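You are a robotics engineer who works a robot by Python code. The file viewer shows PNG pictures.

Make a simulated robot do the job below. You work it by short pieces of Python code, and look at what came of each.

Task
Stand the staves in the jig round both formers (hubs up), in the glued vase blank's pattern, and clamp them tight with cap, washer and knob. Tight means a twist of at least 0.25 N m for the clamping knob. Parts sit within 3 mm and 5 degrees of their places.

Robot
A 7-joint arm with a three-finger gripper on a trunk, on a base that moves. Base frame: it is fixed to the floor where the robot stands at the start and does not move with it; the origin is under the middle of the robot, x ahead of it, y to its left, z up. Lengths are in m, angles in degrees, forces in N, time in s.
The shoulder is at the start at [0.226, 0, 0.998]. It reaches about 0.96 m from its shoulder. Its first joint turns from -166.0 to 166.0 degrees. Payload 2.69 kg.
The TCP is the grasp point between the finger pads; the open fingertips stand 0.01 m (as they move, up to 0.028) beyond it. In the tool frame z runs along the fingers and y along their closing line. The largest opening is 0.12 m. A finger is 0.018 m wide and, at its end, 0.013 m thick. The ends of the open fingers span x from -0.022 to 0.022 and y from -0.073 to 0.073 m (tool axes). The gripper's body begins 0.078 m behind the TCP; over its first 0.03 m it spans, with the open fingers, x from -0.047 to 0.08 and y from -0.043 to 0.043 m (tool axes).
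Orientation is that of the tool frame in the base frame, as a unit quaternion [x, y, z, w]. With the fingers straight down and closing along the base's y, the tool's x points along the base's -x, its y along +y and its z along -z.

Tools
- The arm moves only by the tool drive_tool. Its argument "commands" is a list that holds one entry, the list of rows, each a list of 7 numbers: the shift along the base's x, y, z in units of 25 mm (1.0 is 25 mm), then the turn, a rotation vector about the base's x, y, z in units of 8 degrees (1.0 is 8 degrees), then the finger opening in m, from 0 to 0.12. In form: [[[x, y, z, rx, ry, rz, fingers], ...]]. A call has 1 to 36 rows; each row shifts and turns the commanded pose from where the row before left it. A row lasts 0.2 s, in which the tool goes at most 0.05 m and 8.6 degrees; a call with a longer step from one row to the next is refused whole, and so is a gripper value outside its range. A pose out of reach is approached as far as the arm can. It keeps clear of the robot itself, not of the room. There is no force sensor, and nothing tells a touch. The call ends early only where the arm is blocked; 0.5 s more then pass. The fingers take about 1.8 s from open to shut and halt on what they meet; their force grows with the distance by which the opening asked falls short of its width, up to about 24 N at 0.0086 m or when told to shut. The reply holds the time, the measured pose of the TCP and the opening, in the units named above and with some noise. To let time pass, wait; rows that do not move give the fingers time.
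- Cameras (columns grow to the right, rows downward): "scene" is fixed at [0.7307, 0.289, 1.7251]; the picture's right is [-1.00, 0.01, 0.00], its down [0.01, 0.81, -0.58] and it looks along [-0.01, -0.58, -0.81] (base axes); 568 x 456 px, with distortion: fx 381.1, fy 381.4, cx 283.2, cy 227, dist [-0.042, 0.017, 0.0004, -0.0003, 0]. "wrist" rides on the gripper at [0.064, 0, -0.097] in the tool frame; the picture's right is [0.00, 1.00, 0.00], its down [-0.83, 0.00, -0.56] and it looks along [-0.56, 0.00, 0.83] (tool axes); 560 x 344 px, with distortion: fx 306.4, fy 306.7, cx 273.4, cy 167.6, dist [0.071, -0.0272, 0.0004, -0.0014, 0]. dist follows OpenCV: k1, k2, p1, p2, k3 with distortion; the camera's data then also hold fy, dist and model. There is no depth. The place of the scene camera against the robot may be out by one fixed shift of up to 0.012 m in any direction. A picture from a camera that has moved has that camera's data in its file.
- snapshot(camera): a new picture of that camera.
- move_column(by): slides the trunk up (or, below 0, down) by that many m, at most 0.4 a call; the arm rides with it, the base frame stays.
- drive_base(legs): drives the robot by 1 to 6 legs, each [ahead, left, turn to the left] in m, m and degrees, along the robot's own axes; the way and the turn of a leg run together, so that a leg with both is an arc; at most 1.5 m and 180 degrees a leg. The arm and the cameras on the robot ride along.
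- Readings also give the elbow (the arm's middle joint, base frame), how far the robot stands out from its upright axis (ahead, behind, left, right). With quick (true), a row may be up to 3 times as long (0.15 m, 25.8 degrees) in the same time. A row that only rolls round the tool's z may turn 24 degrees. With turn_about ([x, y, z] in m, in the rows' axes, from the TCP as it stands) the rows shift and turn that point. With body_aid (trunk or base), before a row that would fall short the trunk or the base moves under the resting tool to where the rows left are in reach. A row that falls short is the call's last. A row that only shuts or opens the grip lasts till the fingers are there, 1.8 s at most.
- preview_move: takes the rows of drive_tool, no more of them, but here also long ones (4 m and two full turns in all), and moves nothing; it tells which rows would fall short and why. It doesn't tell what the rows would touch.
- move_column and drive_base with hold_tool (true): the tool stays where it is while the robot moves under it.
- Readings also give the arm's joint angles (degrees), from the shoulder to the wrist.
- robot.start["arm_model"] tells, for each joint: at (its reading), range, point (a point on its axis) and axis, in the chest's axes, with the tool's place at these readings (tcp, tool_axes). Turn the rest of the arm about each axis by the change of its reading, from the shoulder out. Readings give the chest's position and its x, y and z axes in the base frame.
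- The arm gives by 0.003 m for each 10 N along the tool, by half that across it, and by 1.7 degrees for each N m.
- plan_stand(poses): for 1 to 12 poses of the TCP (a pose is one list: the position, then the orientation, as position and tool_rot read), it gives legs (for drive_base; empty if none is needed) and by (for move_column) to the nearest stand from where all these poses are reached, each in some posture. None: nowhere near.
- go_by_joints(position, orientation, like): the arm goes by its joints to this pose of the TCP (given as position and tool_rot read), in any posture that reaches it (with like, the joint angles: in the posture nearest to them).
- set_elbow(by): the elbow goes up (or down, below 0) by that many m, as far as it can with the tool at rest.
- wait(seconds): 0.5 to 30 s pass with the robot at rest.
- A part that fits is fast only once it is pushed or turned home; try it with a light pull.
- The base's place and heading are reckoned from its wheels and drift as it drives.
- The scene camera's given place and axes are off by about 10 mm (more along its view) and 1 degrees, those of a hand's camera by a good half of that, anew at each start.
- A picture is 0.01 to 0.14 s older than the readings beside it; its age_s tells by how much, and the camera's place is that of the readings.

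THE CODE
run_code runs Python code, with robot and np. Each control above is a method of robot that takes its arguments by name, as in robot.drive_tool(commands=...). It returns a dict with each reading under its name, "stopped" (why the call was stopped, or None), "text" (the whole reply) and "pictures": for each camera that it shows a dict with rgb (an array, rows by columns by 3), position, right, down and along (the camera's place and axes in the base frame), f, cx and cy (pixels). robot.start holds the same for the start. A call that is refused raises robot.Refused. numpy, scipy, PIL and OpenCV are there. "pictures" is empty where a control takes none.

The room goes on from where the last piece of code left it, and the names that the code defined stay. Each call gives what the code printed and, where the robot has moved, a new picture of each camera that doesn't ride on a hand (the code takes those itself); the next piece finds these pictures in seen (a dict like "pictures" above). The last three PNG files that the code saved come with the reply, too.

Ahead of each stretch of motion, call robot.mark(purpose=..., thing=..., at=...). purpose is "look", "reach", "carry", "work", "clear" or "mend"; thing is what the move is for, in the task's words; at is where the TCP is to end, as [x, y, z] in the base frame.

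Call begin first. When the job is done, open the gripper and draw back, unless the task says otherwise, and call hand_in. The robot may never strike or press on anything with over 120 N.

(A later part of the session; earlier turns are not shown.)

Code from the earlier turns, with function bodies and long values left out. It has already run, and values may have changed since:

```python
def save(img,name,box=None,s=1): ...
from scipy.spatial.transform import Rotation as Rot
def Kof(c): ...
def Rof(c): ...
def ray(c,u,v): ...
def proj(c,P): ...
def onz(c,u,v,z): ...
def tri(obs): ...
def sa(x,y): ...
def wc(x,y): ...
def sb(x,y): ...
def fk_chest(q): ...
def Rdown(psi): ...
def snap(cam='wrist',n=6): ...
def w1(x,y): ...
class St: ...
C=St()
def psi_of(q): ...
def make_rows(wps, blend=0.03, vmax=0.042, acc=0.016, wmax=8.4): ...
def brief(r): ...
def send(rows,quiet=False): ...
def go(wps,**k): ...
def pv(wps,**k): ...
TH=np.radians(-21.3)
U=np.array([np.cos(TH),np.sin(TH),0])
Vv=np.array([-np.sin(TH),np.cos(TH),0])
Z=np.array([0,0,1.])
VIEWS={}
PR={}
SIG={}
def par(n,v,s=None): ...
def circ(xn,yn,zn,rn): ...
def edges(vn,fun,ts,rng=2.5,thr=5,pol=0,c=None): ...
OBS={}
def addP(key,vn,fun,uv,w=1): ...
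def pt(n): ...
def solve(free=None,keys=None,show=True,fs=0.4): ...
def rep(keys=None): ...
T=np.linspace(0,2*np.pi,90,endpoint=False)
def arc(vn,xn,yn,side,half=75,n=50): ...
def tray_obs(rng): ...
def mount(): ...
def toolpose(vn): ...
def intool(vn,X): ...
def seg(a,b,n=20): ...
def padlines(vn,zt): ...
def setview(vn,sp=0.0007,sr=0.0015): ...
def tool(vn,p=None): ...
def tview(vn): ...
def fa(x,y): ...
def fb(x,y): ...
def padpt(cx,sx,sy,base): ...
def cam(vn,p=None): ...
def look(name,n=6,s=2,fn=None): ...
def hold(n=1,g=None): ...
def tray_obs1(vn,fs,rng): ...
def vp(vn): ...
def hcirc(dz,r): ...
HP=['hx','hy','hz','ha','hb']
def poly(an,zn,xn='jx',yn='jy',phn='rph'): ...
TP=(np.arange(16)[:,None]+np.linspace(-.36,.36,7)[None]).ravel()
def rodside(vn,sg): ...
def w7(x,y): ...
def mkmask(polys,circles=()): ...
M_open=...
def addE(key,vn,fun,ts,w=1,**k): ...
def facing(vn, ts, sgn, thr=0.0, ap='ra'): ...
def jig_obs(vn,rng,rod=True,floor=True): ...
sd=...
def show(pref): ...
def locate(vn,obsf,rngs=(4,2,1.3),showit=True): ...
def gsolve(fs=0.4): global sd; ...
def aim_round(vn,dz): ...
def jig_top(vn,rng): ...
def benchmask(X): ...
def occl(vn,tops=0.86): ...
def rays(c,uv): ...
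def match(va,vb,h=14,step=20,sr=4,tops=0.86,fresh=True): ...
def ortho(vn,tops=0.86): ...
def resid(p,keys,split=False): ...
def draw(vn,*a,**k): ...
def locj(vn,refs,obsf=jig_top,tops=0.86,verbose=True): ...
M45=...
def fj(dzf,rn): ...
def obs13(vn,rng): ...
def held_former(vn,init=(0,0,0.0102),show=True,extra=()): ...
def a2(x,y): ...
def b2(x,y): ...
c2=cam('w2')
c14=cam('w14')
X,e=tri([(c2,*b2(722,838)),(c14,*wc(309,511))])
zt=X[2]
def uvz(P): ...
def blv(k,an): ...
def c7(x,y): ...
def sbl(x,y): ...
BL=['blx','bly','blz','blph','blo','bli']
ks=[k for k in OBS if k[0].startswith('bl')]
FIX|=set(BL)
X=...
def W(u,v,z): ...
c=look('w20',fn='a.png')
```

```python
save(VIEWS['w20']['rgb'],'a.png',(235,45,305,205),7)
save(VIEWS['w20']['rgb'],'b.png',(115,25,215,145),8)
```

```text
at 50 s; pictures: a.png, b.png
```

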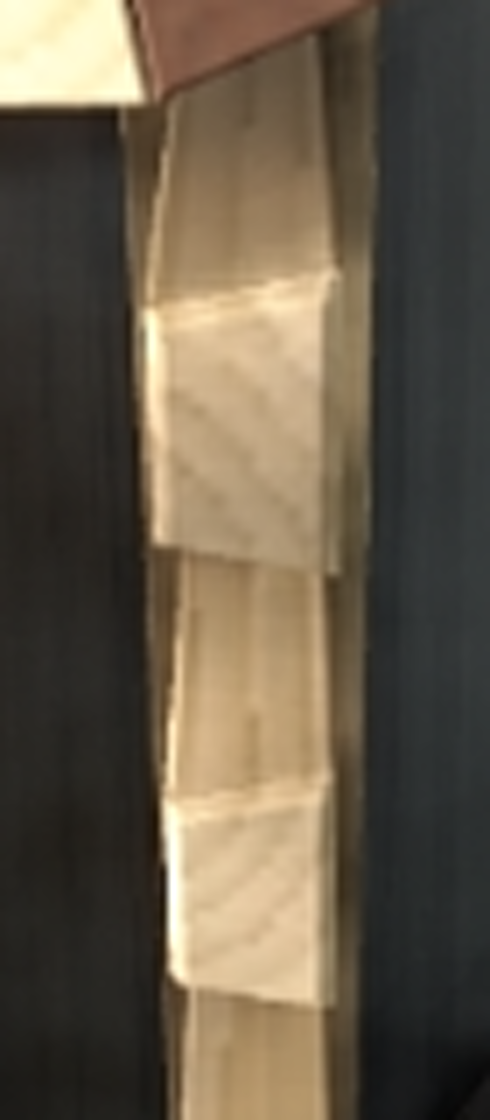

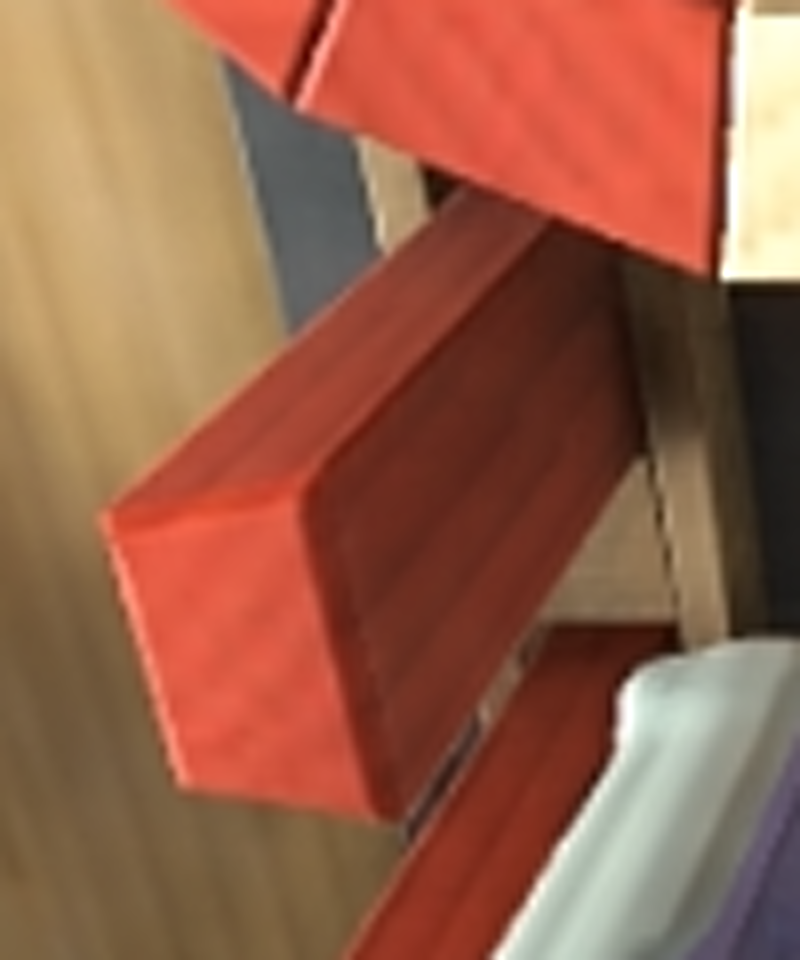

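```python
par('sa',0.01165,0.0005);par('sb',0.0091,0.0005);par('sth',0.013,0.0005);par('sch',0.001,0.0003);par('sL',0.095,0.005);par('sz',0.922)
def sverts(p):
    a,b,h,c,L=p['sa'],p['sb'],p['sth']/2,p['sch'],p['sL']
    m=np.array([[a,h],[b,-h],[-b,-h],[-a,h]]);i=np.array([[a-1.22*c,h-c],[b-0.82*c,-h+c],[-b+0.82*c,-h+c],[-a+1.22*c,h-c]])
    return np.vstack([np.c_[i,np.zeros(4)],np.c_[m,np.full(4,c)],np.c_[m,np.full(4,L-c)],np.c_[i,np.full(4,L)]])
SF=[[0,1,2,3],[12,13,14,15]]+[[4*l+i,4*l+(i+1)%4,4*l+4+(i+1)%4,4*l+4+i] for l in range(3) for i in range(4)]
SE={}
for fi,f in enumerate(SF):
    for i in range(4): SE.setdefault(tuple(sorted((f[i],f[(i+1)%4]))),[]).append(fi)
SEK=np.array(list(SE));SEF=np.array(list(SE.values()))
def spose(n,p):
    if n=='H': return np.array([p['hx'],p['hy'],p['hz']]),Rot.from_rotvec([p['ha'],p['hb'],p['hc']]).as_matrix()
    c,s=np.cos(p[n+'.c']),np.sin(p[n+'.c']);R=np.array([[-c,-s,0],[-s,c,0],[0,0,-1.]]);a,b=p[n+'.a'],p[n+'.b']
    R=R@np.array([[1,0,b],[0,1,-a],[-b,a,1]])
    return np.array([p[n+'.x'],p[n+'.y'],p.get(n+'.z',p['sz'])]),R
def sworld(n,p=None):
    p=PR if p is None else p;P,R=spose(n,p);return P+sverts(p)@R.T
def planes(Vx):
    cen=Vx.mean(0);F=np.array(SF);N=np.cross(Vx[F[:,2]]-Vx[F[:,0]],Vx[F[:,3]]-Vx[F[:,1]]);N/=np.linalg.norm(N,axis=1)[:,None]
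    d=(N*Vx[F[:,0]]).sum(1);sg=np.sign(d-N@cen);return N*sg[:,None],d*sg
def hidden(o,X,N,d,grow=0.0007):
    D=X-o;num=d+grow-N@o;den=D@N.T
    with np.errstate(divide='ignore',invalid='ignore'): t=num[None]/den
    t0=np.where(den<0,t,-np.inf).max(1);t1=np.where(den>0,t,np.inf).min(1)
    return (t0<t1)&(t0<0.995)&(t1>0)
def prism(x,y,r,z0,z1,n=24,ph=0):
    a=ph+np.arange(n)*2*np.pi/n;N=np.vstack([np.c_[np.cos(a),np.sin(a),np.zeros(n)],[0,0,1],[0,0,-1]]);return N,np.r_[r+N[:n,:2]@[x,y],z1,-z0]
def sfun(n):
    def f(p,t):
        Vx=sworld(n,p);k=np.floor(t).astype(int);s=(t-k)[:,None];return Vx[SEK[k,0]]*(1-s)+Vx[SEK[k,1]]*s
    return f
def stave_ts(n,vn,occ,zmin=-9,crease=False,sp=2.5):
    c=cam(vn);o=c['position'];Vx=sworld(n);N,d=planes(Vx);fr=(N@o-d)>0;ts=[]
    for k in range(len(SEK)):
        f0,f1=fr[SEF[k]]
        if not(f0!=f1 or (crease and f0 and f1)): continue
        q=(Vx[SEK[k]]-o)@Rof(c).T
        if (q[:,2]<0.02).any() or (np.hypot(q[:,0],q[:,1])>1.6*q[:,2]).all(): continue
        uv=proj(c,Vx[SEK[k]]);l=np.linalg.norm(uv[0]-uv[1])
        if l<7 or l>900: continue
        ts+=list(k+np.linspace(2.2/l,1-2.2/l,min(24,max(2,int(l/sp)))))
    ts=np.array(ts)
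    if not len(ts): return ts
    X=sfun(n)(PR,ts);ok=X[:,2]>zmin
    for N,d in occ: ok&=~hidden(o,X,N,d)
    return ts[ok]
RACK=['F%d'%i for i in range(8)]+['B%d'%i for i in range(8)]
TH2=np.radians(-22.2);U2=np.array([np.cos(TH2),np.sin(TH2),0]);V2=np.array([-np.sin(TH2),np.cos(TH2),0])
for n in RACK:
    X=W(0.9042,0.1052,0)+V2*0.0405*int(n[1])+U2*(0.062 if n[0]=='B' else 0)
    par(n+'.x',X[0],0.003);par(n+'.y',X[1],0.003);par(n+'.c',np.radians(67.8),0.03);par(n+'.a',0,0.01);par(n+'.b',0,0.01)
INRACK=list(RACK)
def sp_(n): return [n+'.'+k for k in 'xycab']
def rack_obs(vn,rng,which=None):
    pl={n:planes(sworld(n)) for n in INRACK};bl=prism(PR['blx'],PR['bly'],0.0595,0.82,PR['blz'],16,PR['blph'])
    for n in (which or INRACK):
        ts=stave_ts(n,vn,[pl[m] for m in INRACK if m!=n]+[bl],zmin=0.855)
        if len(ts): addE(n,vn,sfun(n),ts,rng=rng,thr=6,w=0.8)
M110=mkmask([[(195,245),(270,232),(295,315),(190,470),(150,465),(215,660),(230,645),(860,645),(925,480),(900,520),(868,520),(778,360),(797,292),(805,260),(828,172),(905,178),(1020,283),(1120,290),(1120,688),(30,688),(15,460),(0,455),(0,375),(82,362)]])
M42=mkmask([[(385,210),(450,208),(456,285),(412,410),(385,410),(362,450),(318,650),(168,650),(275,385),(268,325),(340,310)],[(640,150),(708,152),(752,240),(832,255),(832,300),(960,595),(1120,640),(1120,688),(0,688),(0,650),(725,650),(685,480),(662,460),(625,330)]])
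VIEWS['w2']['mask']=M_open;VIEWS['w14']['mask']=M110;VIEWS['w20']['mask']=M42
for v in('w2','w14','w20'): draw(v,v+'.png',None,2,[sfun(n)(PR,stave_ts(n,v,[])) for n in RACK if len(stave_ts(n,v,[]))],False)
```

```text
at 50 s; pictures: w2.png, w14.png, w20.png
```

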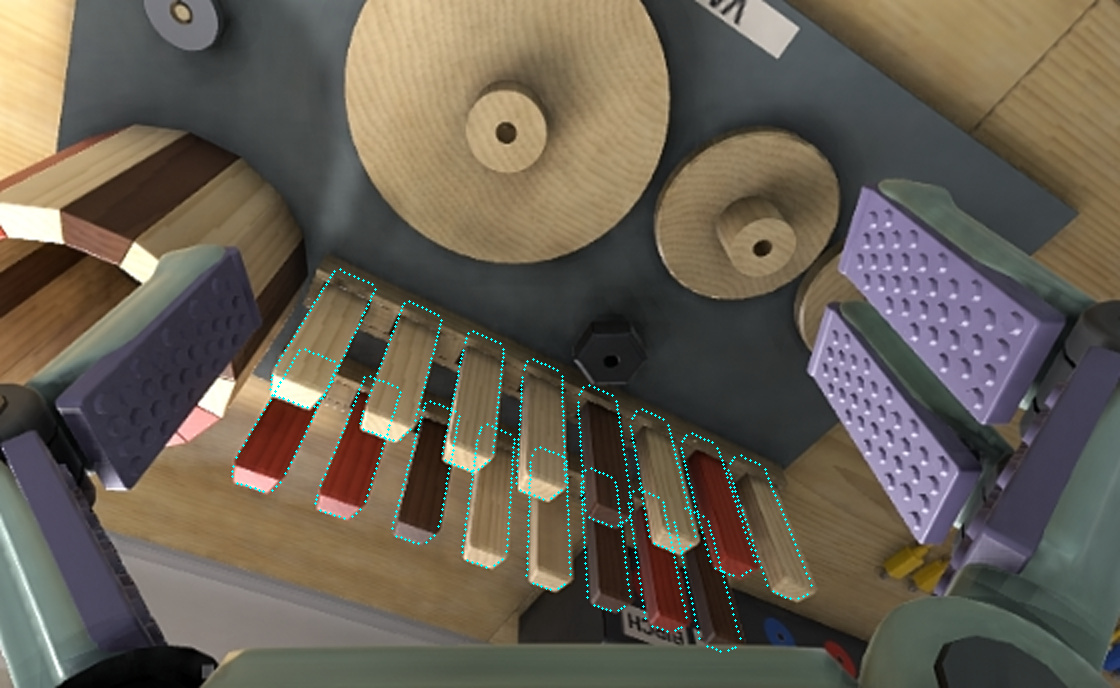

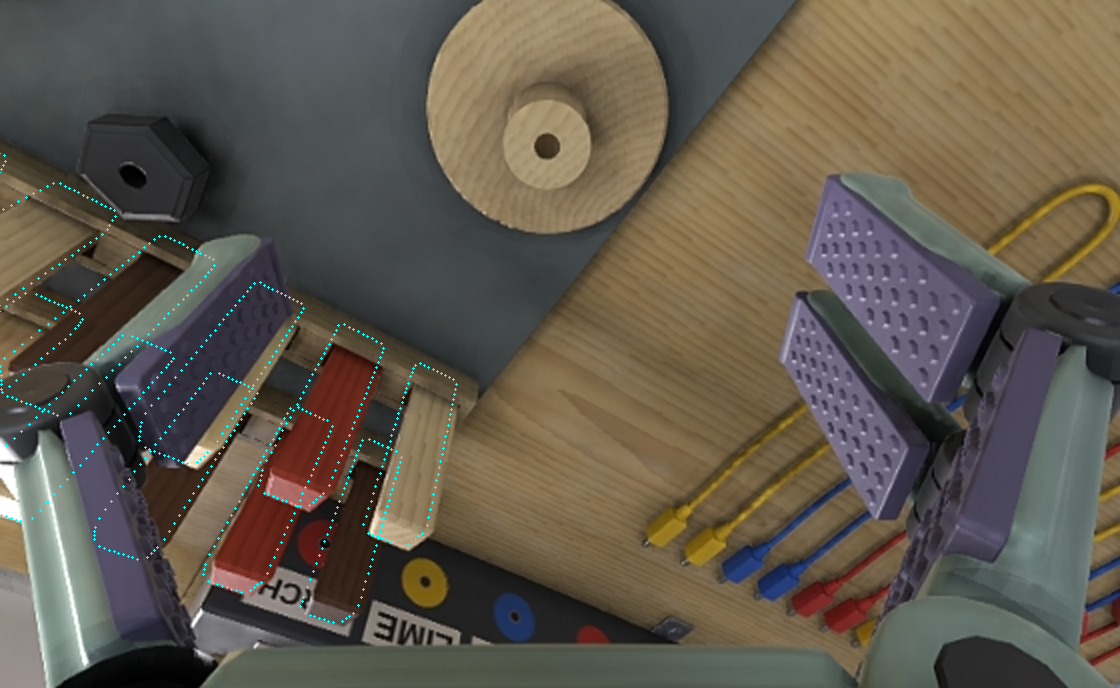

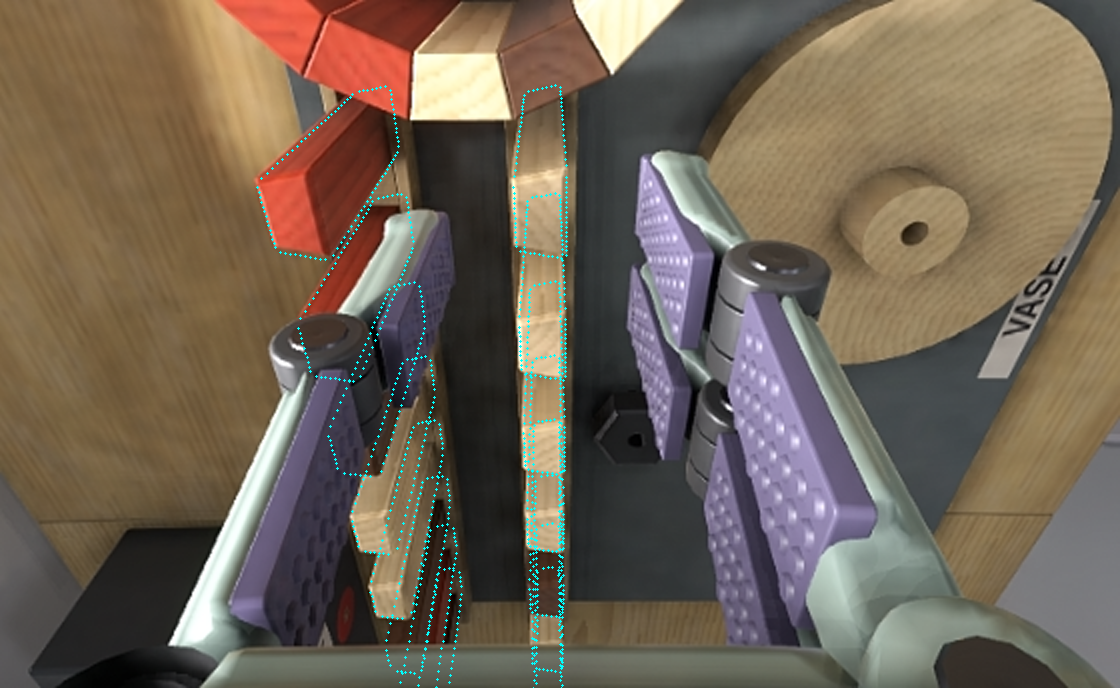

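```python
import time
class Trk(dict):
    def __getitem__(s,k): s.used.add(k);return dict.__getitem__(s,k)
    def get(s,k,d=None): s.used.add(k);return dict.get(s,k,d)
def solve(free=None,keys=None,show=True,fs=0.4,iters=7):
    free=list(PR) if free is None else list(free);keys=list(OBS) if keys is None else keys
    idx={k:i for i,k in enumerate(free)};n=len(free);deps={}
    for k in keys:
        t=Trk(PR);t.used=set();r=resid(t,[k])
        if len(r):
            d=[u for u in t.used if u in idx]
            if d: deps[k]=d
    Js={}
    for it in range(iters):
        H=np.zeros((n,n));g=np.zeros(n)
        for k,d in deps.items():
            r=resid(PR,[k])
            if it in(0,3):
                Jk=np.empty((len(r),len(d)))
                for j,u in enumerate(d):
                    x=PR[u];PR[u]=x+1e-6;Jk[:,j]=(resid(PR,[k])-r)/1e-6;PR[u]=x
                Js[k]=Jk
            Jk=Js[k];f=max(fs,1.5 if it<1 and fs>=0.6 else 0);w=1/(1+(r/f)**2)/0.25;ii=[idx[u] for u in d]
            H[np.ix_(ii,ii)]+=Jk.T@(Jk*w[:,None]);g[ii]+=Jk.T@(w*r)
        for k,i in idx.items():
            if k in SIG: H[i,i]+=1/SIG[k][1]**2;g[i]+=(PR[k]-SIG[k][0])/SIG[k][1]**2
            else: H[i,i]+=1e2
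        dx=-np.linalg.solve(H,g)
        for k,i in idx.items(): PR[k]=float(PR[k]+dx[i])
    s=np.sqrt(np.diag(np.linalg.inv(H)))
    if show: print(' '.join('%s=%.4f(%.1f)'%(k,PR[k],e*1000) for k,e in zip(free,s)))
    return dict(zip(free,s))
FIX|={'sL','hc'}
addP('kn','w20',pt('kn'),wc(636,440))
def cap_obs(vn,rng):
    addE('cphole',vn,circ('cpx','cpy','cpz','fir'),T[::4],rng=min(rng,2.5))
    addE('cphub',vn,circ('cpx','cpy','cpz','chr'),T[::2],rng=rng,thr=4,w=0.7)
    addE('cpdisc',vn,circ('cpx','cpy','cdz','cdr'),arc(vn,'cpx','cpy','far',85,80),rng=rng,thr=10)
t0=time.time()
locate('w20',cap_obs)
for rng in(2.5,1.5,1.2):
    for v in('w2','w14','w20'): rack_obs(v,rng)
    if rng>2: solve([k for n in RACK for k in sp_(n)],[k for k in OBS if k[0] in RACK],show=False,fs=0.8)
    else: gsolve()
print(time.time()-t0)
show(('sa','sb','sth','sch','sz','cr','ct','j','w20','w14','w2.'))
for n in RACK: X=np.array([PR[n+'.x'],PR[n+'.y'],0]);print(n,round(X@U2,4),round(X@V2,4),np.degrees([PR[n+'.c'],PR[n+'.a'],PR[n+'.b']]).round(2),round(sd[n+'.x']*1000,1))
draw('w2','a.png',(105,120,420,330),3);draw('w20','b.png',(115,25,315,325),4)
```

```text
w20.x=0.0010(0.2) w20.y=-0.0001(0.3) w20.z=-0.0003(0.4) w20.a=0.0007(1.1) w20.b=-0.0007(1.1) w20.c=-0.0001(1.4)
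('kn', 'w20') 2 [1.64 0.31] | ('cphole', 'w20') 23 med 0.14 mad 0.14 | ('cphub', 'w20') 43 med 0.01 mad 0.06 | ('cpdisc', 'w20') 54 med -0.03 mad 0.09 | 
18.446754693984985
crx=0.0071(0.5) ctx=0.0000(0.3) cry=0.0047(0.7) cty=0.0015(0.1) crz=-0.0057(0.7) ctz=-0.0047(0.7) w2.x=-0.0003(0.3) w2.y=-0.0002(0.3) w2.z=0.0008(0.3) w2.a=0.0005(0.9) w2.b=0.0000(1.0) w2.c=-0.0019(0.8) jx=0.5745(0.4) jy=-0.6609(0.3) jz=0.8332(0.8) w14.x=-0.0000(0.4) w14.y=-0.0007(0.4) w14.z=-0.0002(0.4) w14.a=0.0005(1.1) w14.b=0.0002(1.3) w14.c=-0.0001(1.2) w20.x=0.0002(0.3) w20.y=0.0003(0.4) w20.z=-0.0000(0.3) w20.a=-0.0004(1.0) w20.b=0.0001(0.9) w20.c=0.0006(1.1) sa=0.0117(0.0) sb=0.0089(0.1) sth=0.0140(0.1) sch=0.0013(0.2) sz=0.9222(0.8)
F0 0.9028 0.1183 [68.21  0.38 -0.23] 0.4
F1 0.9029 0.1595 [68.59  0.09 -0.07] 0.4
F2 0.903 0.2004 [68.08  0.14  0.03] 0.4
F3 0.9029 0.2415 [68.35  0.1   0.01] 0.4
F4 0.9032 0.2821 [67.19  0.19 -0.03] 0.4
F5 0.9031 0.3233 [68.65 -0.08 -0.12] 0.5
F6 0.9031 0.3642 [68.06  0.   -0.06] 0.5
F7 0.9031 0.405 [68.37 -0.28  0.03] 0.5
B0 0.9643 0.1184 [67.63  0.39 -0.  ] 0.4
B1 0.9642 0.1594 [67.72  0.16  0.09] 0.5
B2 0.9651 0.2007 [69.1   0.11 -0.12] 0.5
B3 0.9645 0.2412 [68.42 -0.05  0.2 ] 0.5
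B4 0.9648 0.2821 [67.96  0.07  0.21] 0.5
B5 0.9647 0.3232 [67.68 -0.03  0.04] 0.5
B6 0.965 0.3642 [68.47  0.06  0.1 ] 0.6
B7 0.9647 0.4049 [67.59  0.29 -0.06] 0.6
at 50 s; pictures: a.png, b.png
```

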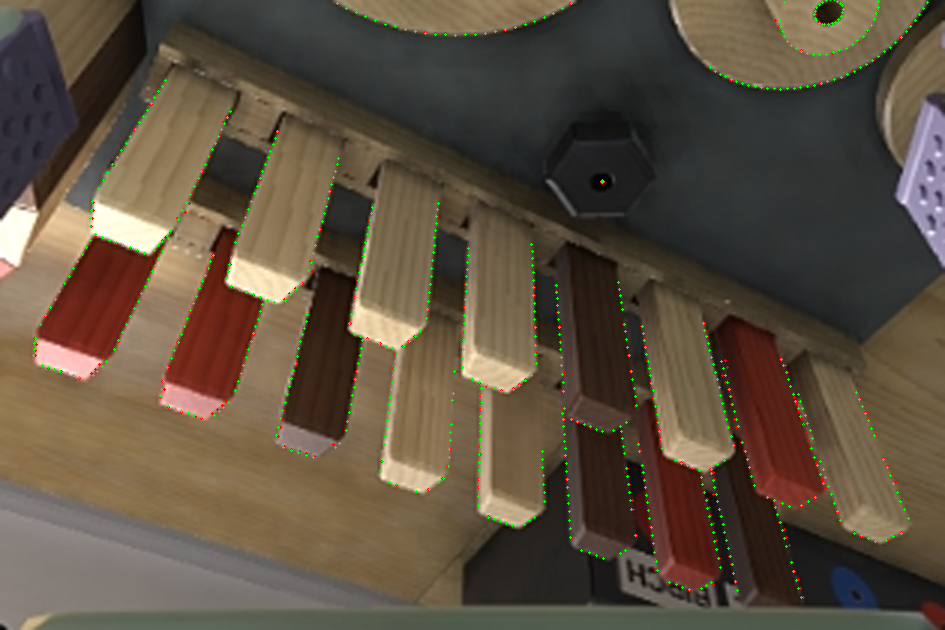

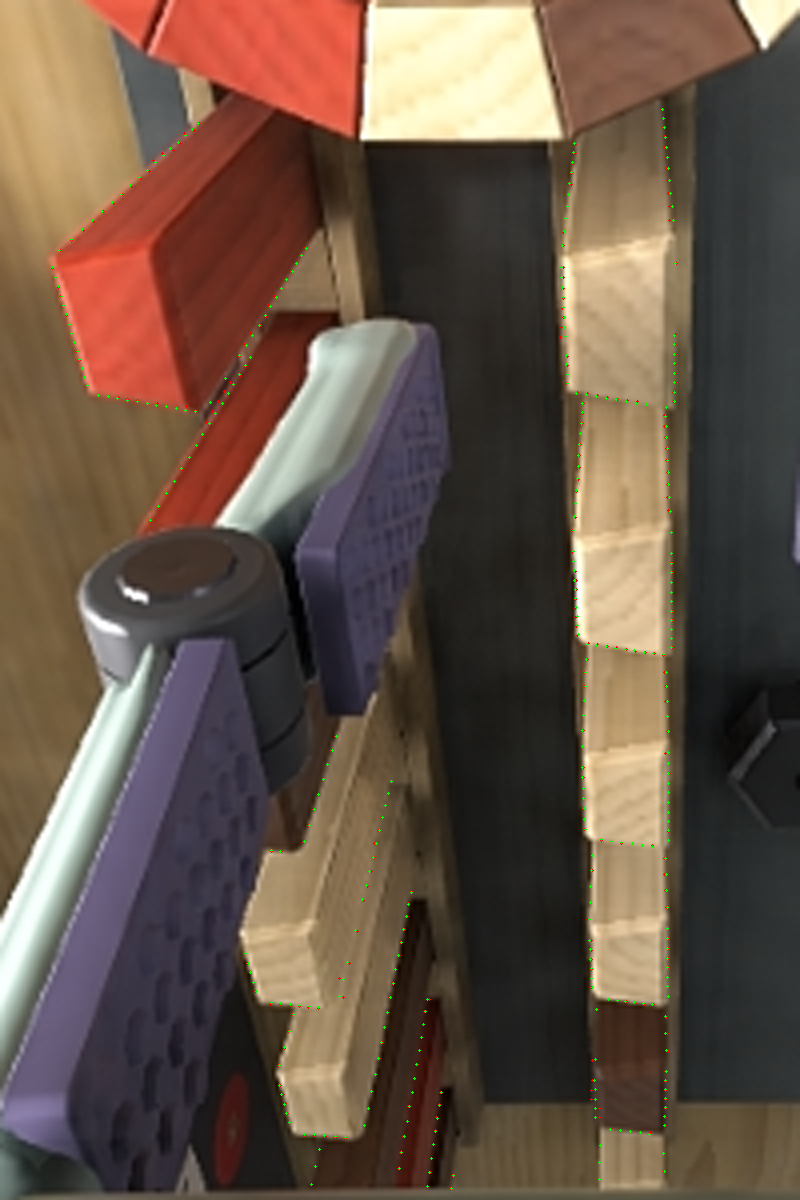

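```python
def rackP(n): return U2*(0.9647 if n[0]=='B' else 0.9030)+V2*(0.1184+0.041*int(n[1]))
GZ=0.9357;PSR=67.9
P,R=tool('w20');err=P-C.P;print('err',err,'psi',np.degrees(np.arctan2(-R[0,1],R[1,1])))
tg=np.array([PR['F0.x'],PR['F0.y'],GZ])-V2*0.0004
go([(tg-err,PSR+0.1,0.03,0.01)],blend=0)
c=look('w21',fn='a.png')
P,R=tool('w21');print(R.T@(np.array([PR['F0.x'],PR['F0.y'],PR['sz']])-P))
robot.mark(purpose='carry',thing='stave 1 (light)',at=[0.5216,-0.661,0.942])
send(hold(1,0.004))
c=look('w22',fn='b.png')
go([(C.P+[0,0,0.04],None,None,0.015)],blend=0)
c=look('w23',fn='c.png')
```

```text
err [0.0004 0.0018 0.0003] psi 67.42488937940512
4 rows t 51.4 P [0.8789, -0.235, 0.9352] psi 67.8 w 0.0350 q [-65.0, 107.8, 77.1, 105.3, 69.2, 97.3, 47.5] chest z 0.9949 stopped None err mm [-1.1 -1.3 -0.2]
[-0.0036 -0.0003  0.0131]
1 rows t 52.2 P [0.879, -0.2347, 0.935] psi 67.8 w 0.0140 q [-65.1, 107.8, 77.1, 105.3, 69.2, 97.3, 47.5] chest z 0.9949 stopped None err mm [-1.  -1.  -0.4]
4 rows t 53.5 P [0.8805, -0.2329, 0.9754] psi 67.8 w 0.0140 q [-64.6, 110.5, 73.9, 101.9, 66.1, 100.6, 48.6] chest z 0.9949 stopped None err mm [ 0.5  0.8 -0. ]
at 53 s; pictures: scene, a.png, b.png, c.png
```

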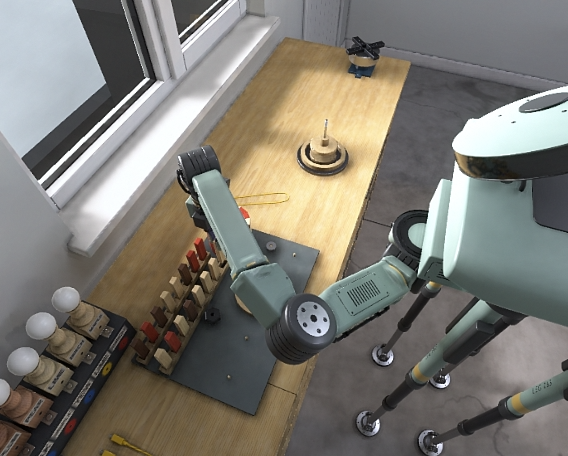

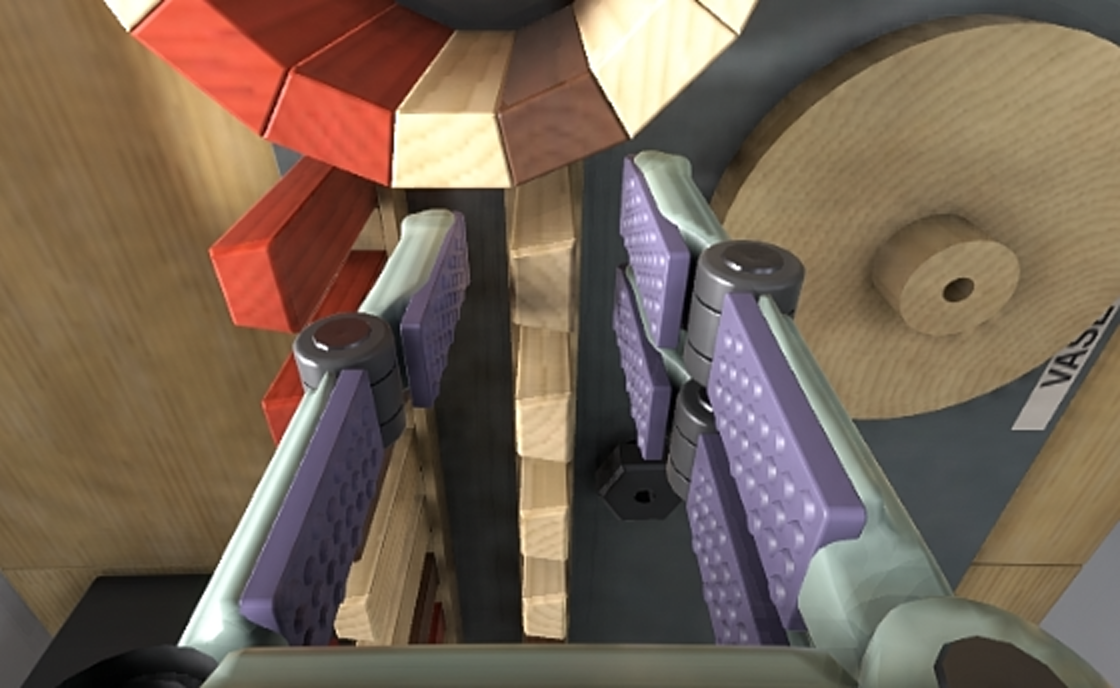

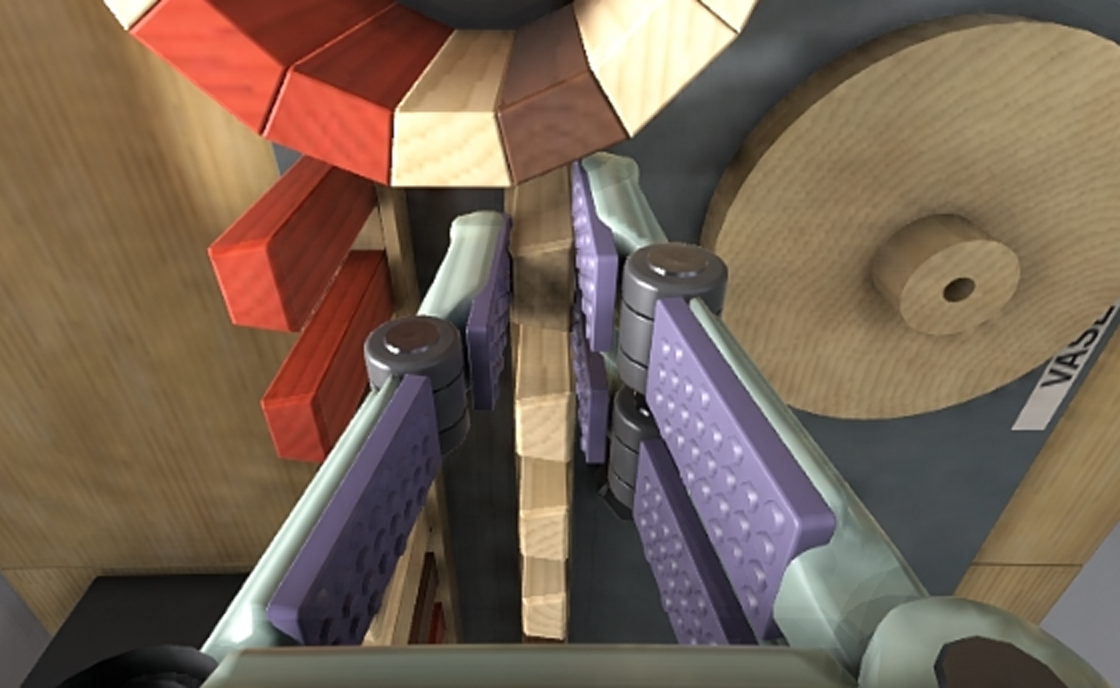

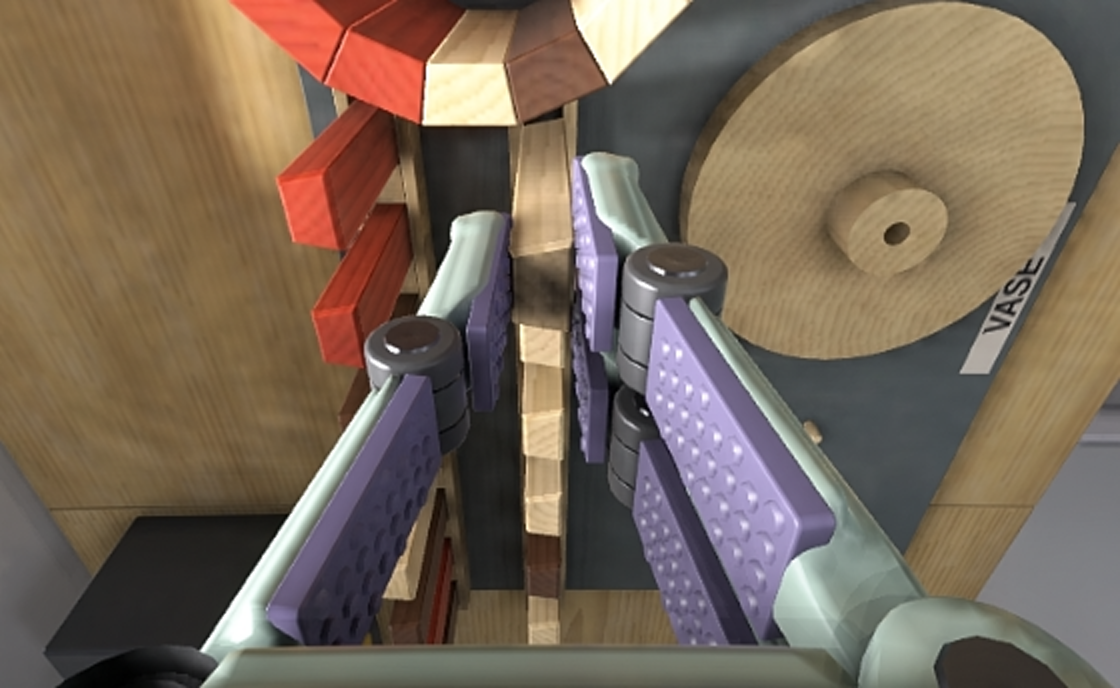

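```python
M35=mkmask([[(400,210),(468,208),(472,285),(430,410),(402,410),(378,450),(330,650),(178,650),(298,385),(290,325),(358,310)],[(620,150),(692,152),(728,240),(806,255),(806,300),(950,595),(1120,640),(1120,688),(0,688),(0,650),(710,650),(665,480),(642,460),(610,330)]])
M14=mkmask([[(450,210),(510,210),(512,290),(497,412),(470,412),(445,455),(360,650),(200,650),(370,390),(363,330),(420,310)],[(574,152),(638,152),(664,240),(728,255),(728,300),(920,595),(1120,640),(1120,688),(0,688),(0,650),(680,650),(610,490),(585,465),(572,330)]])
MH=mkmask([[(518,115),(572,112),(575,335),(508,335),(508,250)]])
VIEWS['w21']['mask']=M35;VIEWS['w22']['mask']=M14|MH;VIEWS['w23']['mask']=M14|MH
def rc_obs(vn,rng): rack_obs(vn,rng);cap_obs(vn,rng)
locate('w21',rc_obs,(3,2,1.2),False)
INRACK.remove('F0')
for v in('w22','w23'): locate(v,rc_obs,(3,2,1.2),False)
for v in('w21','w22','w23'):
    P,R=tool(v);print(v,'tool-cmd',P-VIEWS[v]['P'],'read-cmd',VIEWS[v]['read']-VIEWS[v]['P'],'F0 in tool',R.T@(np.array([PR['F0.x'],PR['F0.y'],PR['sz']])-P),(Rot.from_matrix(R)*Rdown(VIEWS[v]['psi']).inv()).as_rotvec(degrees=True))
save(VIEWS['w23']['rgb'],'a.png',(235,45,305,175),8)
```

```text
w21 tool-cmd [-0.0004 -0.     -0.    ] read-cmd [-0.0011 -0.0013 -0.0002] F0 in tool [-0.0024 -0.0001  0.0132] [ 0.0565  0.178  -0.2185]
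w22 tool-cmd [-0.0003  0.0001 -0.0003] read-cmd [-0.001  -0.001  -0.0004] F0 in tool [-0.0022 -0.      0.0129] [ 0.1218  0.1836 -0.1725]
w23 tool-cmd [-0.0004  0.001  -0.0001] read-cmd [ 0.0005  0.0008 -0.    ] F0 in tool [-0.0014 -0.0007  0.0531] [ 0.1051  0.2117 -0.1662]
at 53 s; pictures: a.png
```

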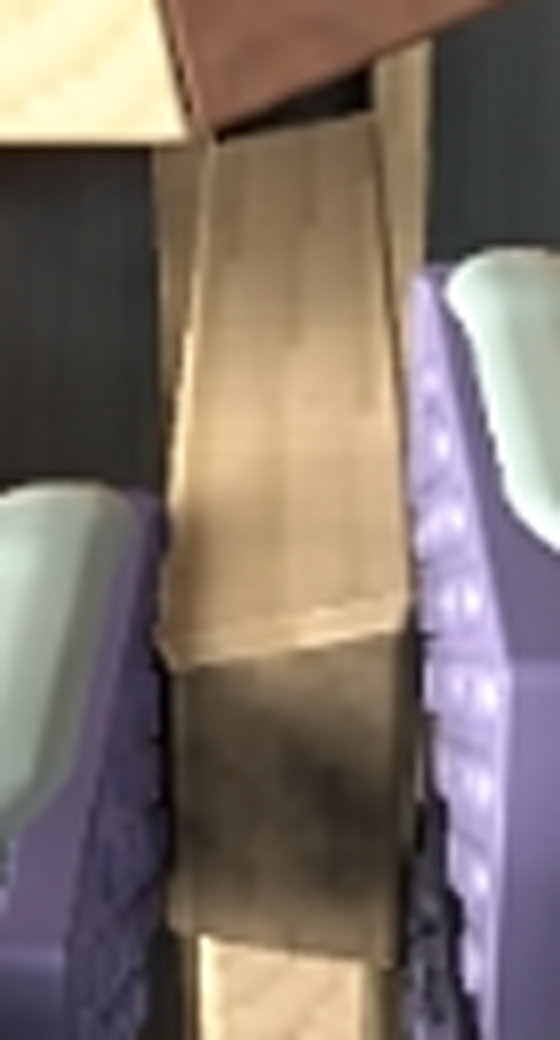

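```python
HS=HP+['hc']
def ekey(a,b): return list(SE).index(tuple(sorted((a,b))))
def held_stave(vn,prior,show_=True,sig=(0.0005,0.0003,0.0004,0.01,0.006,0.015),extra=(),rngs=(2.5,1.2,1.0),bottom=True):
    v=vn+'T';VIEWS[v]['mask']=None
    for k,x,s in zip(HS,prior,sig): par(k,x,s)
    f=sfun('H')
    for rng in rngs:
        addE('Hw',v,f,ekey(4,8)+np.linspace(0.3,0.95,22),rng=rng,thr=5)
        addE('Hn',v,f,ekey(5,9)+np.linspace(0.2,0.95,22),rng=rng,thr=5)
        if bottom: addE('Hb',v,f,ekey(8,9)+np.linspace(0.15,0.85,10),rng=rng,thr=5)
        addE('Htf',v,f,ekey(2,3)+np.linspace(0.12,0.88,10),rng=rng,thr=5)
        addE('Htn',v,f,ekey(0,1)+np.linspace(0.12,0.88,10),rng=min(rng,1.5),thr=5,w=0.6)
        ks=[k for k in OBS if k[1]==v and k[0][0]=='H'];solve(HS+list(extra),ks,show=show_ and rng==rngs[-1],fs=rng/3)
    if show_: rep(ks)
    return ks
def drop(ks):
    for k in ks: OBS.pop(k,None)
ks=held_stave('w23',[-0.0022,0,0.0129,0,0,0],extra=['sL'],sig=(0.0003,0.0003,0.0003,0.01,0.004,0.015))
draw('w23T','a.png',(235,45,305,175),8);drop(ks)
```

```text
hx=-0.0021(0.2) hy=-0.0004(0.1) hz=0.0126(0.3) ha=0.0038(2.4) hb=0.0018(3.5) hc=0.0106(11.5) sL=0.0944(1.2)
('Hw', 'w23T') 18 med 0.21 mad 0.21 | ('Hn', 'w23T') 22 med -0.16 mad 0.16 | ('Hb', 'w23T') 10 med 0.01 mad 0.07 | ('Htf', 'w23T') 10 med 0.45 mad 0.45 | ('Htn', 'w23T') 10 med 0.42 mad 0.42 |
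at 53 s; pictures: a.png
```

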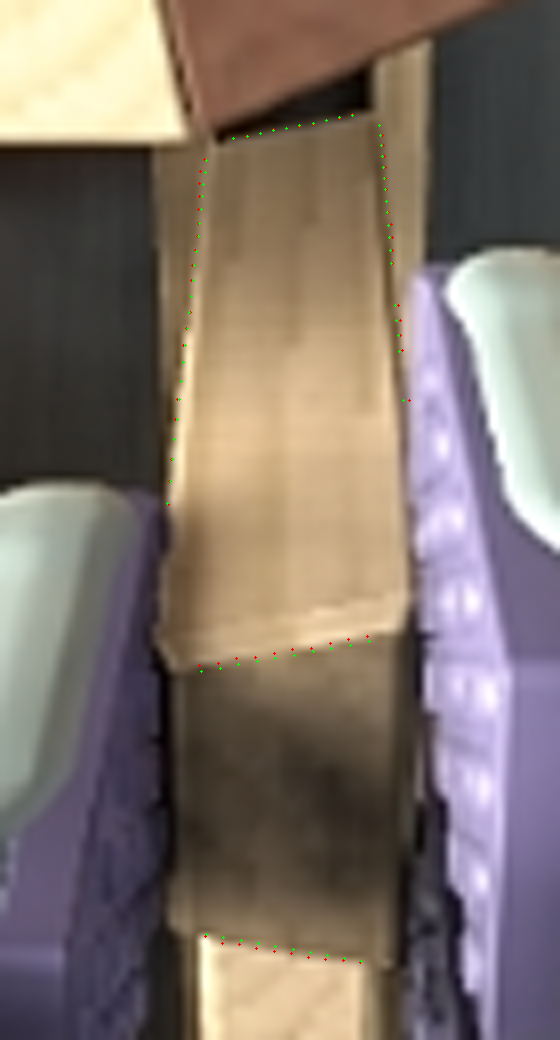

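```python
PR['sch']=0.001;PR['sL']=0.095;FIX|={'sch','sa','sb','sth'}|set(HS)
drop(held_stave('w23',[-0.0022,0,0.0129,0,0,0],sig=(0.0003,0.0003,0.0003,0.01,0.004,0.015)))
PLACED={}
def theta(k): return PR['rph']+k*np.pi/8
def slotpsi(k):
    ps=np.degrees(theta(k))-90
    return (ps+100)%360-100
def slotpt(k,dr=0,dt=0,z=None):
    th=theta(k);e=np.array([np.cos(th),np.sin(th),0]);t=np.array([-np.sin(th),np.cos(th),0])
    return np.array([PR['jx'],PR['jy'],PR['jz'] if z is None else z])+e*(0.0529+dr)+t*dt
def hbottom(): P,R=spose('H',PR);return P+R@[0,0,PR['sL']]
def tcp_for(B,psi): return B-Rdown(psi).as_matrix()@hbottom()
ZC=1.043
def around(A,B,rad=0.075):
    # via points so that the line A->B keeps clear of the rod
    Jc=np.array([PR['jx'],PR['jy']]);a=A[:2]-Jc;b=B[:2]-Jc;d=b-a;s=np.clip(-(a@d)/(d@d),0,1)
    if np.linalg.norm(a+s*d)>0.042: return []
    sg=np.sign(a[0]*b[1]-a[1]*b[0]);ab=np.arctan2(b[1],b[0]);aa=np.arctan2(a[1],a[0]);tot=(sg*(ab-aa))%(2*np.pi)
    an=ab-sg*max(tot-np.radians(85),np.radians(35))*1.0
    return [np.r_[Jc+rad*np.array([np.cos(an),np.sin(an)]),ZC]]
def carry_wps(k,dr,dt,zb=0.8535):
    psi=slotpsi(k)+np.degrees(PR['hc']);Tg=tcp_for(slotpt(k,dr,dt,zb),psi);A=np.r_[C.P[:2],ZC];B=np.r_[Tg[:2],ZC]
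    via=around(A,B);pts=[A]+via+[B];L=np.r_[0,np.cumsum([np.linalg.norm(pts[i+1]-pts[i]) for i in range(len(pts)-1)])]
    w=[(A,None,None,0.03)]+[(pts[i],C.psi+(psi-C.psi)*L[i]/L[-1],None) for i in range(1,len(pts))]
    return w+[(Tg,psi,None,0.016)]
w_=carry_wps(9,0.004,0.0007);print(w_)
go(w_,blend=0.012)
c=look('p9a',fn='a.png')
```

```text
hx=-0.0021(0.2) hy=-0.0003(0.1) hz=0.0128(0.2) ha=0.0046(2.5) hb=-0.0002(1.6) hc=0.0071(11.1)
('Hw', 'w23T') 19 med 0.30 mad 0.30 | ('Hn', 'w23T') 22 med -0.29 mad 0.29 | ('Hb', 'w23T') 10 med -0.02 mad 0.07 | ('Htf', 'w23T') 10 med 0.00 mad 0.13 | ('Htn', 'w23T') 10 med 0.01 mad 0.06 | 
[(array([ 0.88  , -0.2337,  1.043 ]), None, None, 0.03), (array([ 0.5169, -0.6639,  1.043 ]), np.float64(90.55211992230336), None), (array([ 0.5169, -0.6639,  0.9613]), np.float64(90.55211992230336), None, 0.016)]
23 rows t 58.4 P [0.5171, -0.6641, 0.9601] psi 90.5 w 0.0140 q [11.8, 113.9, 84.9, 87.9, 66.1, 95.3, -33.5] chest z 0.9975 stopped None err mm [ 0.2 -0.2 -1.2]
at 58 s; pictures: scene, a.png
```

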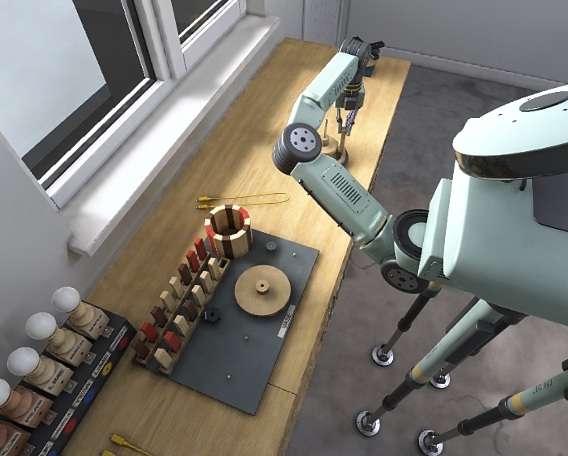

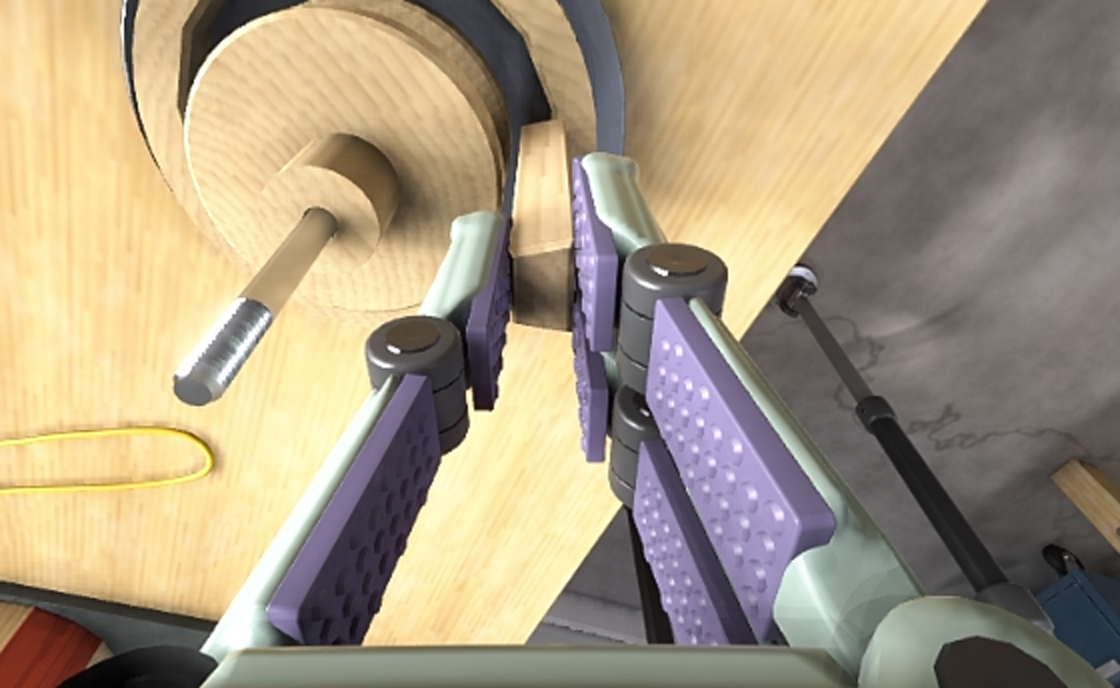

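```python
par('g2x',PR['jx'],0.0004);par('g2y',PR['jy'],0.0004);par('rtr',0.003)
def g2c(dz,rn): return lambda p,t: np.c_[p['jx']+p[rn]*np.cos(t),p['jy']+p[rn]*np.sin(t),np.full(len(t),p['jz']+dz)]
FIX|={'g2x','g2y'}
def jig_obs2(vn,rng):
    c=cam(vn);o=c['position'];VIEWS[vn]['cpos']=o;jx,jy,jz=PR['jx'],PR['jy'],PR['jz']
    st=[planes(sworld(n)) for n in PLACED.values()]
    F1=prism(jx,jy,0.045,jz,jz+0.012);F2=prism(jx,jy,0.045,jz+0.04,jz+0.052);HB=prism(jx,jy,0.015,jz,jz+0.08);RD=prism(jx,jy,0.0042,jz,PR['rodz'])
    def A(key,f,ts,occ,**k):
        ts=np.array(ts,float);X=f(PR,ts);ok=np.ones(len(ts),bool)
        for N,d in occ+st: ok&=~hidden(o,X,N,d,0.0012)
        if ok.sum(): addE(key,vn,f,ts[ok],**k)
        else: OBS.pop((key,vn),None)
    al=[F1,F2,HB,RD]
    A('Jbore',poly('ra','rz'),facing(vn,TP,-1,-0.015),al,rng=rng,thr=12)
    A('Jbore2',poly('ra','rz'),facing(vn,TP,1,0.06),al,rng=min(rng,1.0),thr=8,w=0.6)
    A('Jout',circ('jx','jy','ringz','ringR'),np.linspace(0,2*np.pi,200,endpoint=False),al,rng=rng,thr=14)
    A('G2top',g2c(0.052,'ftr'),arc(vn,'jx','jy','near',70),[HB,RD],rng=min(rng,1.5),thr=6,w=0.4)
    A('G2disc',g2c(0.051,'fdr'),arc(vn,'jx','jy','far',110,70),[HB,RD],rng=rng,thr=14,w=0.4)
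    A('G2hub',g2c(0.08,'fhr'),arc(vn,'jx','jy','near',70,30),[RD],rng=rng,thr=6,w=0.4)
    for sg in(1,-1): A('Jrod%d'%sg,rodside(vn,sg),np.linspace(0.085,0.143,30),[],rng=rng,thr=5,w=0.6)
    A('Jtip',circ('jx','jy','rodz','rtr'),arc(vn,'jx','jy','far',50,14),[],rng=rng,thr=8,w=0.8)
VIEWS['p9a']['mask']=M14|MH
locj('p9a',['w1','w7','w8','w9'],jig_obs2,tops=0.93)
draw('p9a','b.png',(50,0,330,220),4)
def where(vn,k):
    P,R=tool(vn);Ph,Rh=spose('H',PR);B=P+R@hbottom();Tp=P+R@Ph;th=theta(k);e=np.array([np.cos(th),np.sin(th),0]);t=np.array([-np.sin(th),np.cos(th),0]);s=slotpt(k)
    y=(R@Rh)[:,1];yaw=np.degrees(np.arctan2(y@t,y@e))
    print(vn,'bottom dr %.2f dt %.2f h %.2f | top dr %.2f dt %.2f | yaw %.2f | tool-cmd'%((B-s)@e*1e3,(B-s)@t*1e3,(B-s)[2]*1e3,(Tp-s)@e*1e3,(Tp-s)@t*1e3,yaw),((P-VIEWS[vn]['P'])*1e3).round(2))
    return B,yaw
where('p9a',9)
jig_obs2('p9a',1.2);gsolve();show(('j','r','cr','ct','p9a','zb'));rep([k for k in OBS if k[1]=='p9a'])
drop(held_stave('p9a',[-0.0022,0,0.0129,0,0,0],sig=(0.0003,0.0003,0.0003,0.01,0.004,0.015)))
where('p9a',9)
```

```text
p9a.x=-0.0002(0.0) p9a.y=0.0010(0.1) p9a.z=0.0004(0.1) p9a.a=-0.0000(0.3) p9a.b=-0.0002(0.2) p9a.c=-0.0005(0.1)
('Jbore', 'p9a') 10 med 0.06 mad 0.06 | ('Jbore2', 'p9a') 4 med 0.02 mad 0.04 | ('Jout', 'p9a') 48 med -0.12 mad 0.13 | ('G2top', 'p9a') 38 med -0.10 mad 0.10 | ('G2disc', 'p9a') 28 med -0.11 mad 0.11 | ('G2hub', 'p9a') 27 med 0.09 mad 0.10 | ('Jrod1', 'p9a') 30 med -0.02 mad 0.03 | ('Jrod-1', 'p9a') 29 med 0.11 mad 0.11 | ('Jtip', 'p9a') 14 med 1.06 mad 1.06 | ('texw1', 'p9a') 76 med 0.03 mad 0.14 | ('texw8', 'p9a') 26 med -0.01 mad 0.20 | ('texw9', 'p9a') 24 med -0.12 mad 0.28 | 
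p9a bottom dr 4.53 dt -0.04 h 19.48 | top dr 4.54 dt -0.11 | yaw -0.12 | tool-cmd [-0.04  0.85 -0.8 ]
crx=0.0071(0.5) ctx=-0.0002(0.2) cry=0.0048(0.6) cty=0.0015(0.1) crz=-0.0059(0.7) ctz=-0.0044(0.7) jx=0.5747(0.3) jy=-0.6612(0.2) jz=0.8325(0.8) rodz=0.9804(0.8) ringz=0.8480(0.8) ringR=0.0759(0.1) rph=-0.3901(6.5) ra=0.0603(0.1) rz=0.8462(0.8) rodr=0.0039(0.0) zb=0.8181(0.8) p9a.x=-0.0000(0.3) p9a.y=0.0004(0.4) p9a.z=0.0004(0.2) p9a.a=-0.0005(0.5) p9a.b=0.0000(0.5) p9a.c=-0.0003(0.5) rtr=0.0036(0.3)
('Jbore', 'p9a') 10 med 0.05 mad 0.05 | ('Jbore2', 'p9a') 4 med 0.05 mad 0.05 | ('Jout', 'p9a') 48 med -0.05 mad 0.08 | ('G2top', 'p9a') 38 med -0.09 mad 0.09 | ('G2disc', 'p9a') 28 med -0.05 mad 0.06 | ('G2hub', 'p9a') 28 med -0.01 mad 0.04 | ('Jrod1', 'p9a') 30 med -0.03 mad 0.03 | ('Jrod-1', 'p9a') 30 med 0.00 mad 0.08 | ('Jtip', 'p9a') 6 med 0.03 mad 0.08 | ('texw1', 'p9a') 76 med 0.04 mad 0.12 | ('texw8', 'p9a') 26 med 0.05 mad 0.19 | ('texw9', 'p9a') 24 med -0.15 mad 0.23 | 
hx=-0.0023(0.2) hy=-0.0002(0.1) hz=0.0130(0.2) ha=0.0097(2.4) hb=-0.0020(1.6) hc=-0.0113(11.1)
('Hw', 'p9aT') 22 med -0.25 mad 0.25 | ('Hn', 'p9aT') 22 med 0.28 mad 0.28 | ('Hb', 'p9aT') 10 med 0.09 mad 0.20 | ('Htf', 'p9aT') 10 med 0.00 mad 0.06 | ('Htn', 'p9aT') 10 med 0.01 mad 0.08 | 
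p9a bottom dr 4.25 dt -0.16 h 19.93 | top dr 4.72 dt -0.09 | yaw 0.94 | tool-cmd [ 0.14  0.3  -0.81]
at 58 s; pictures: b.png
```

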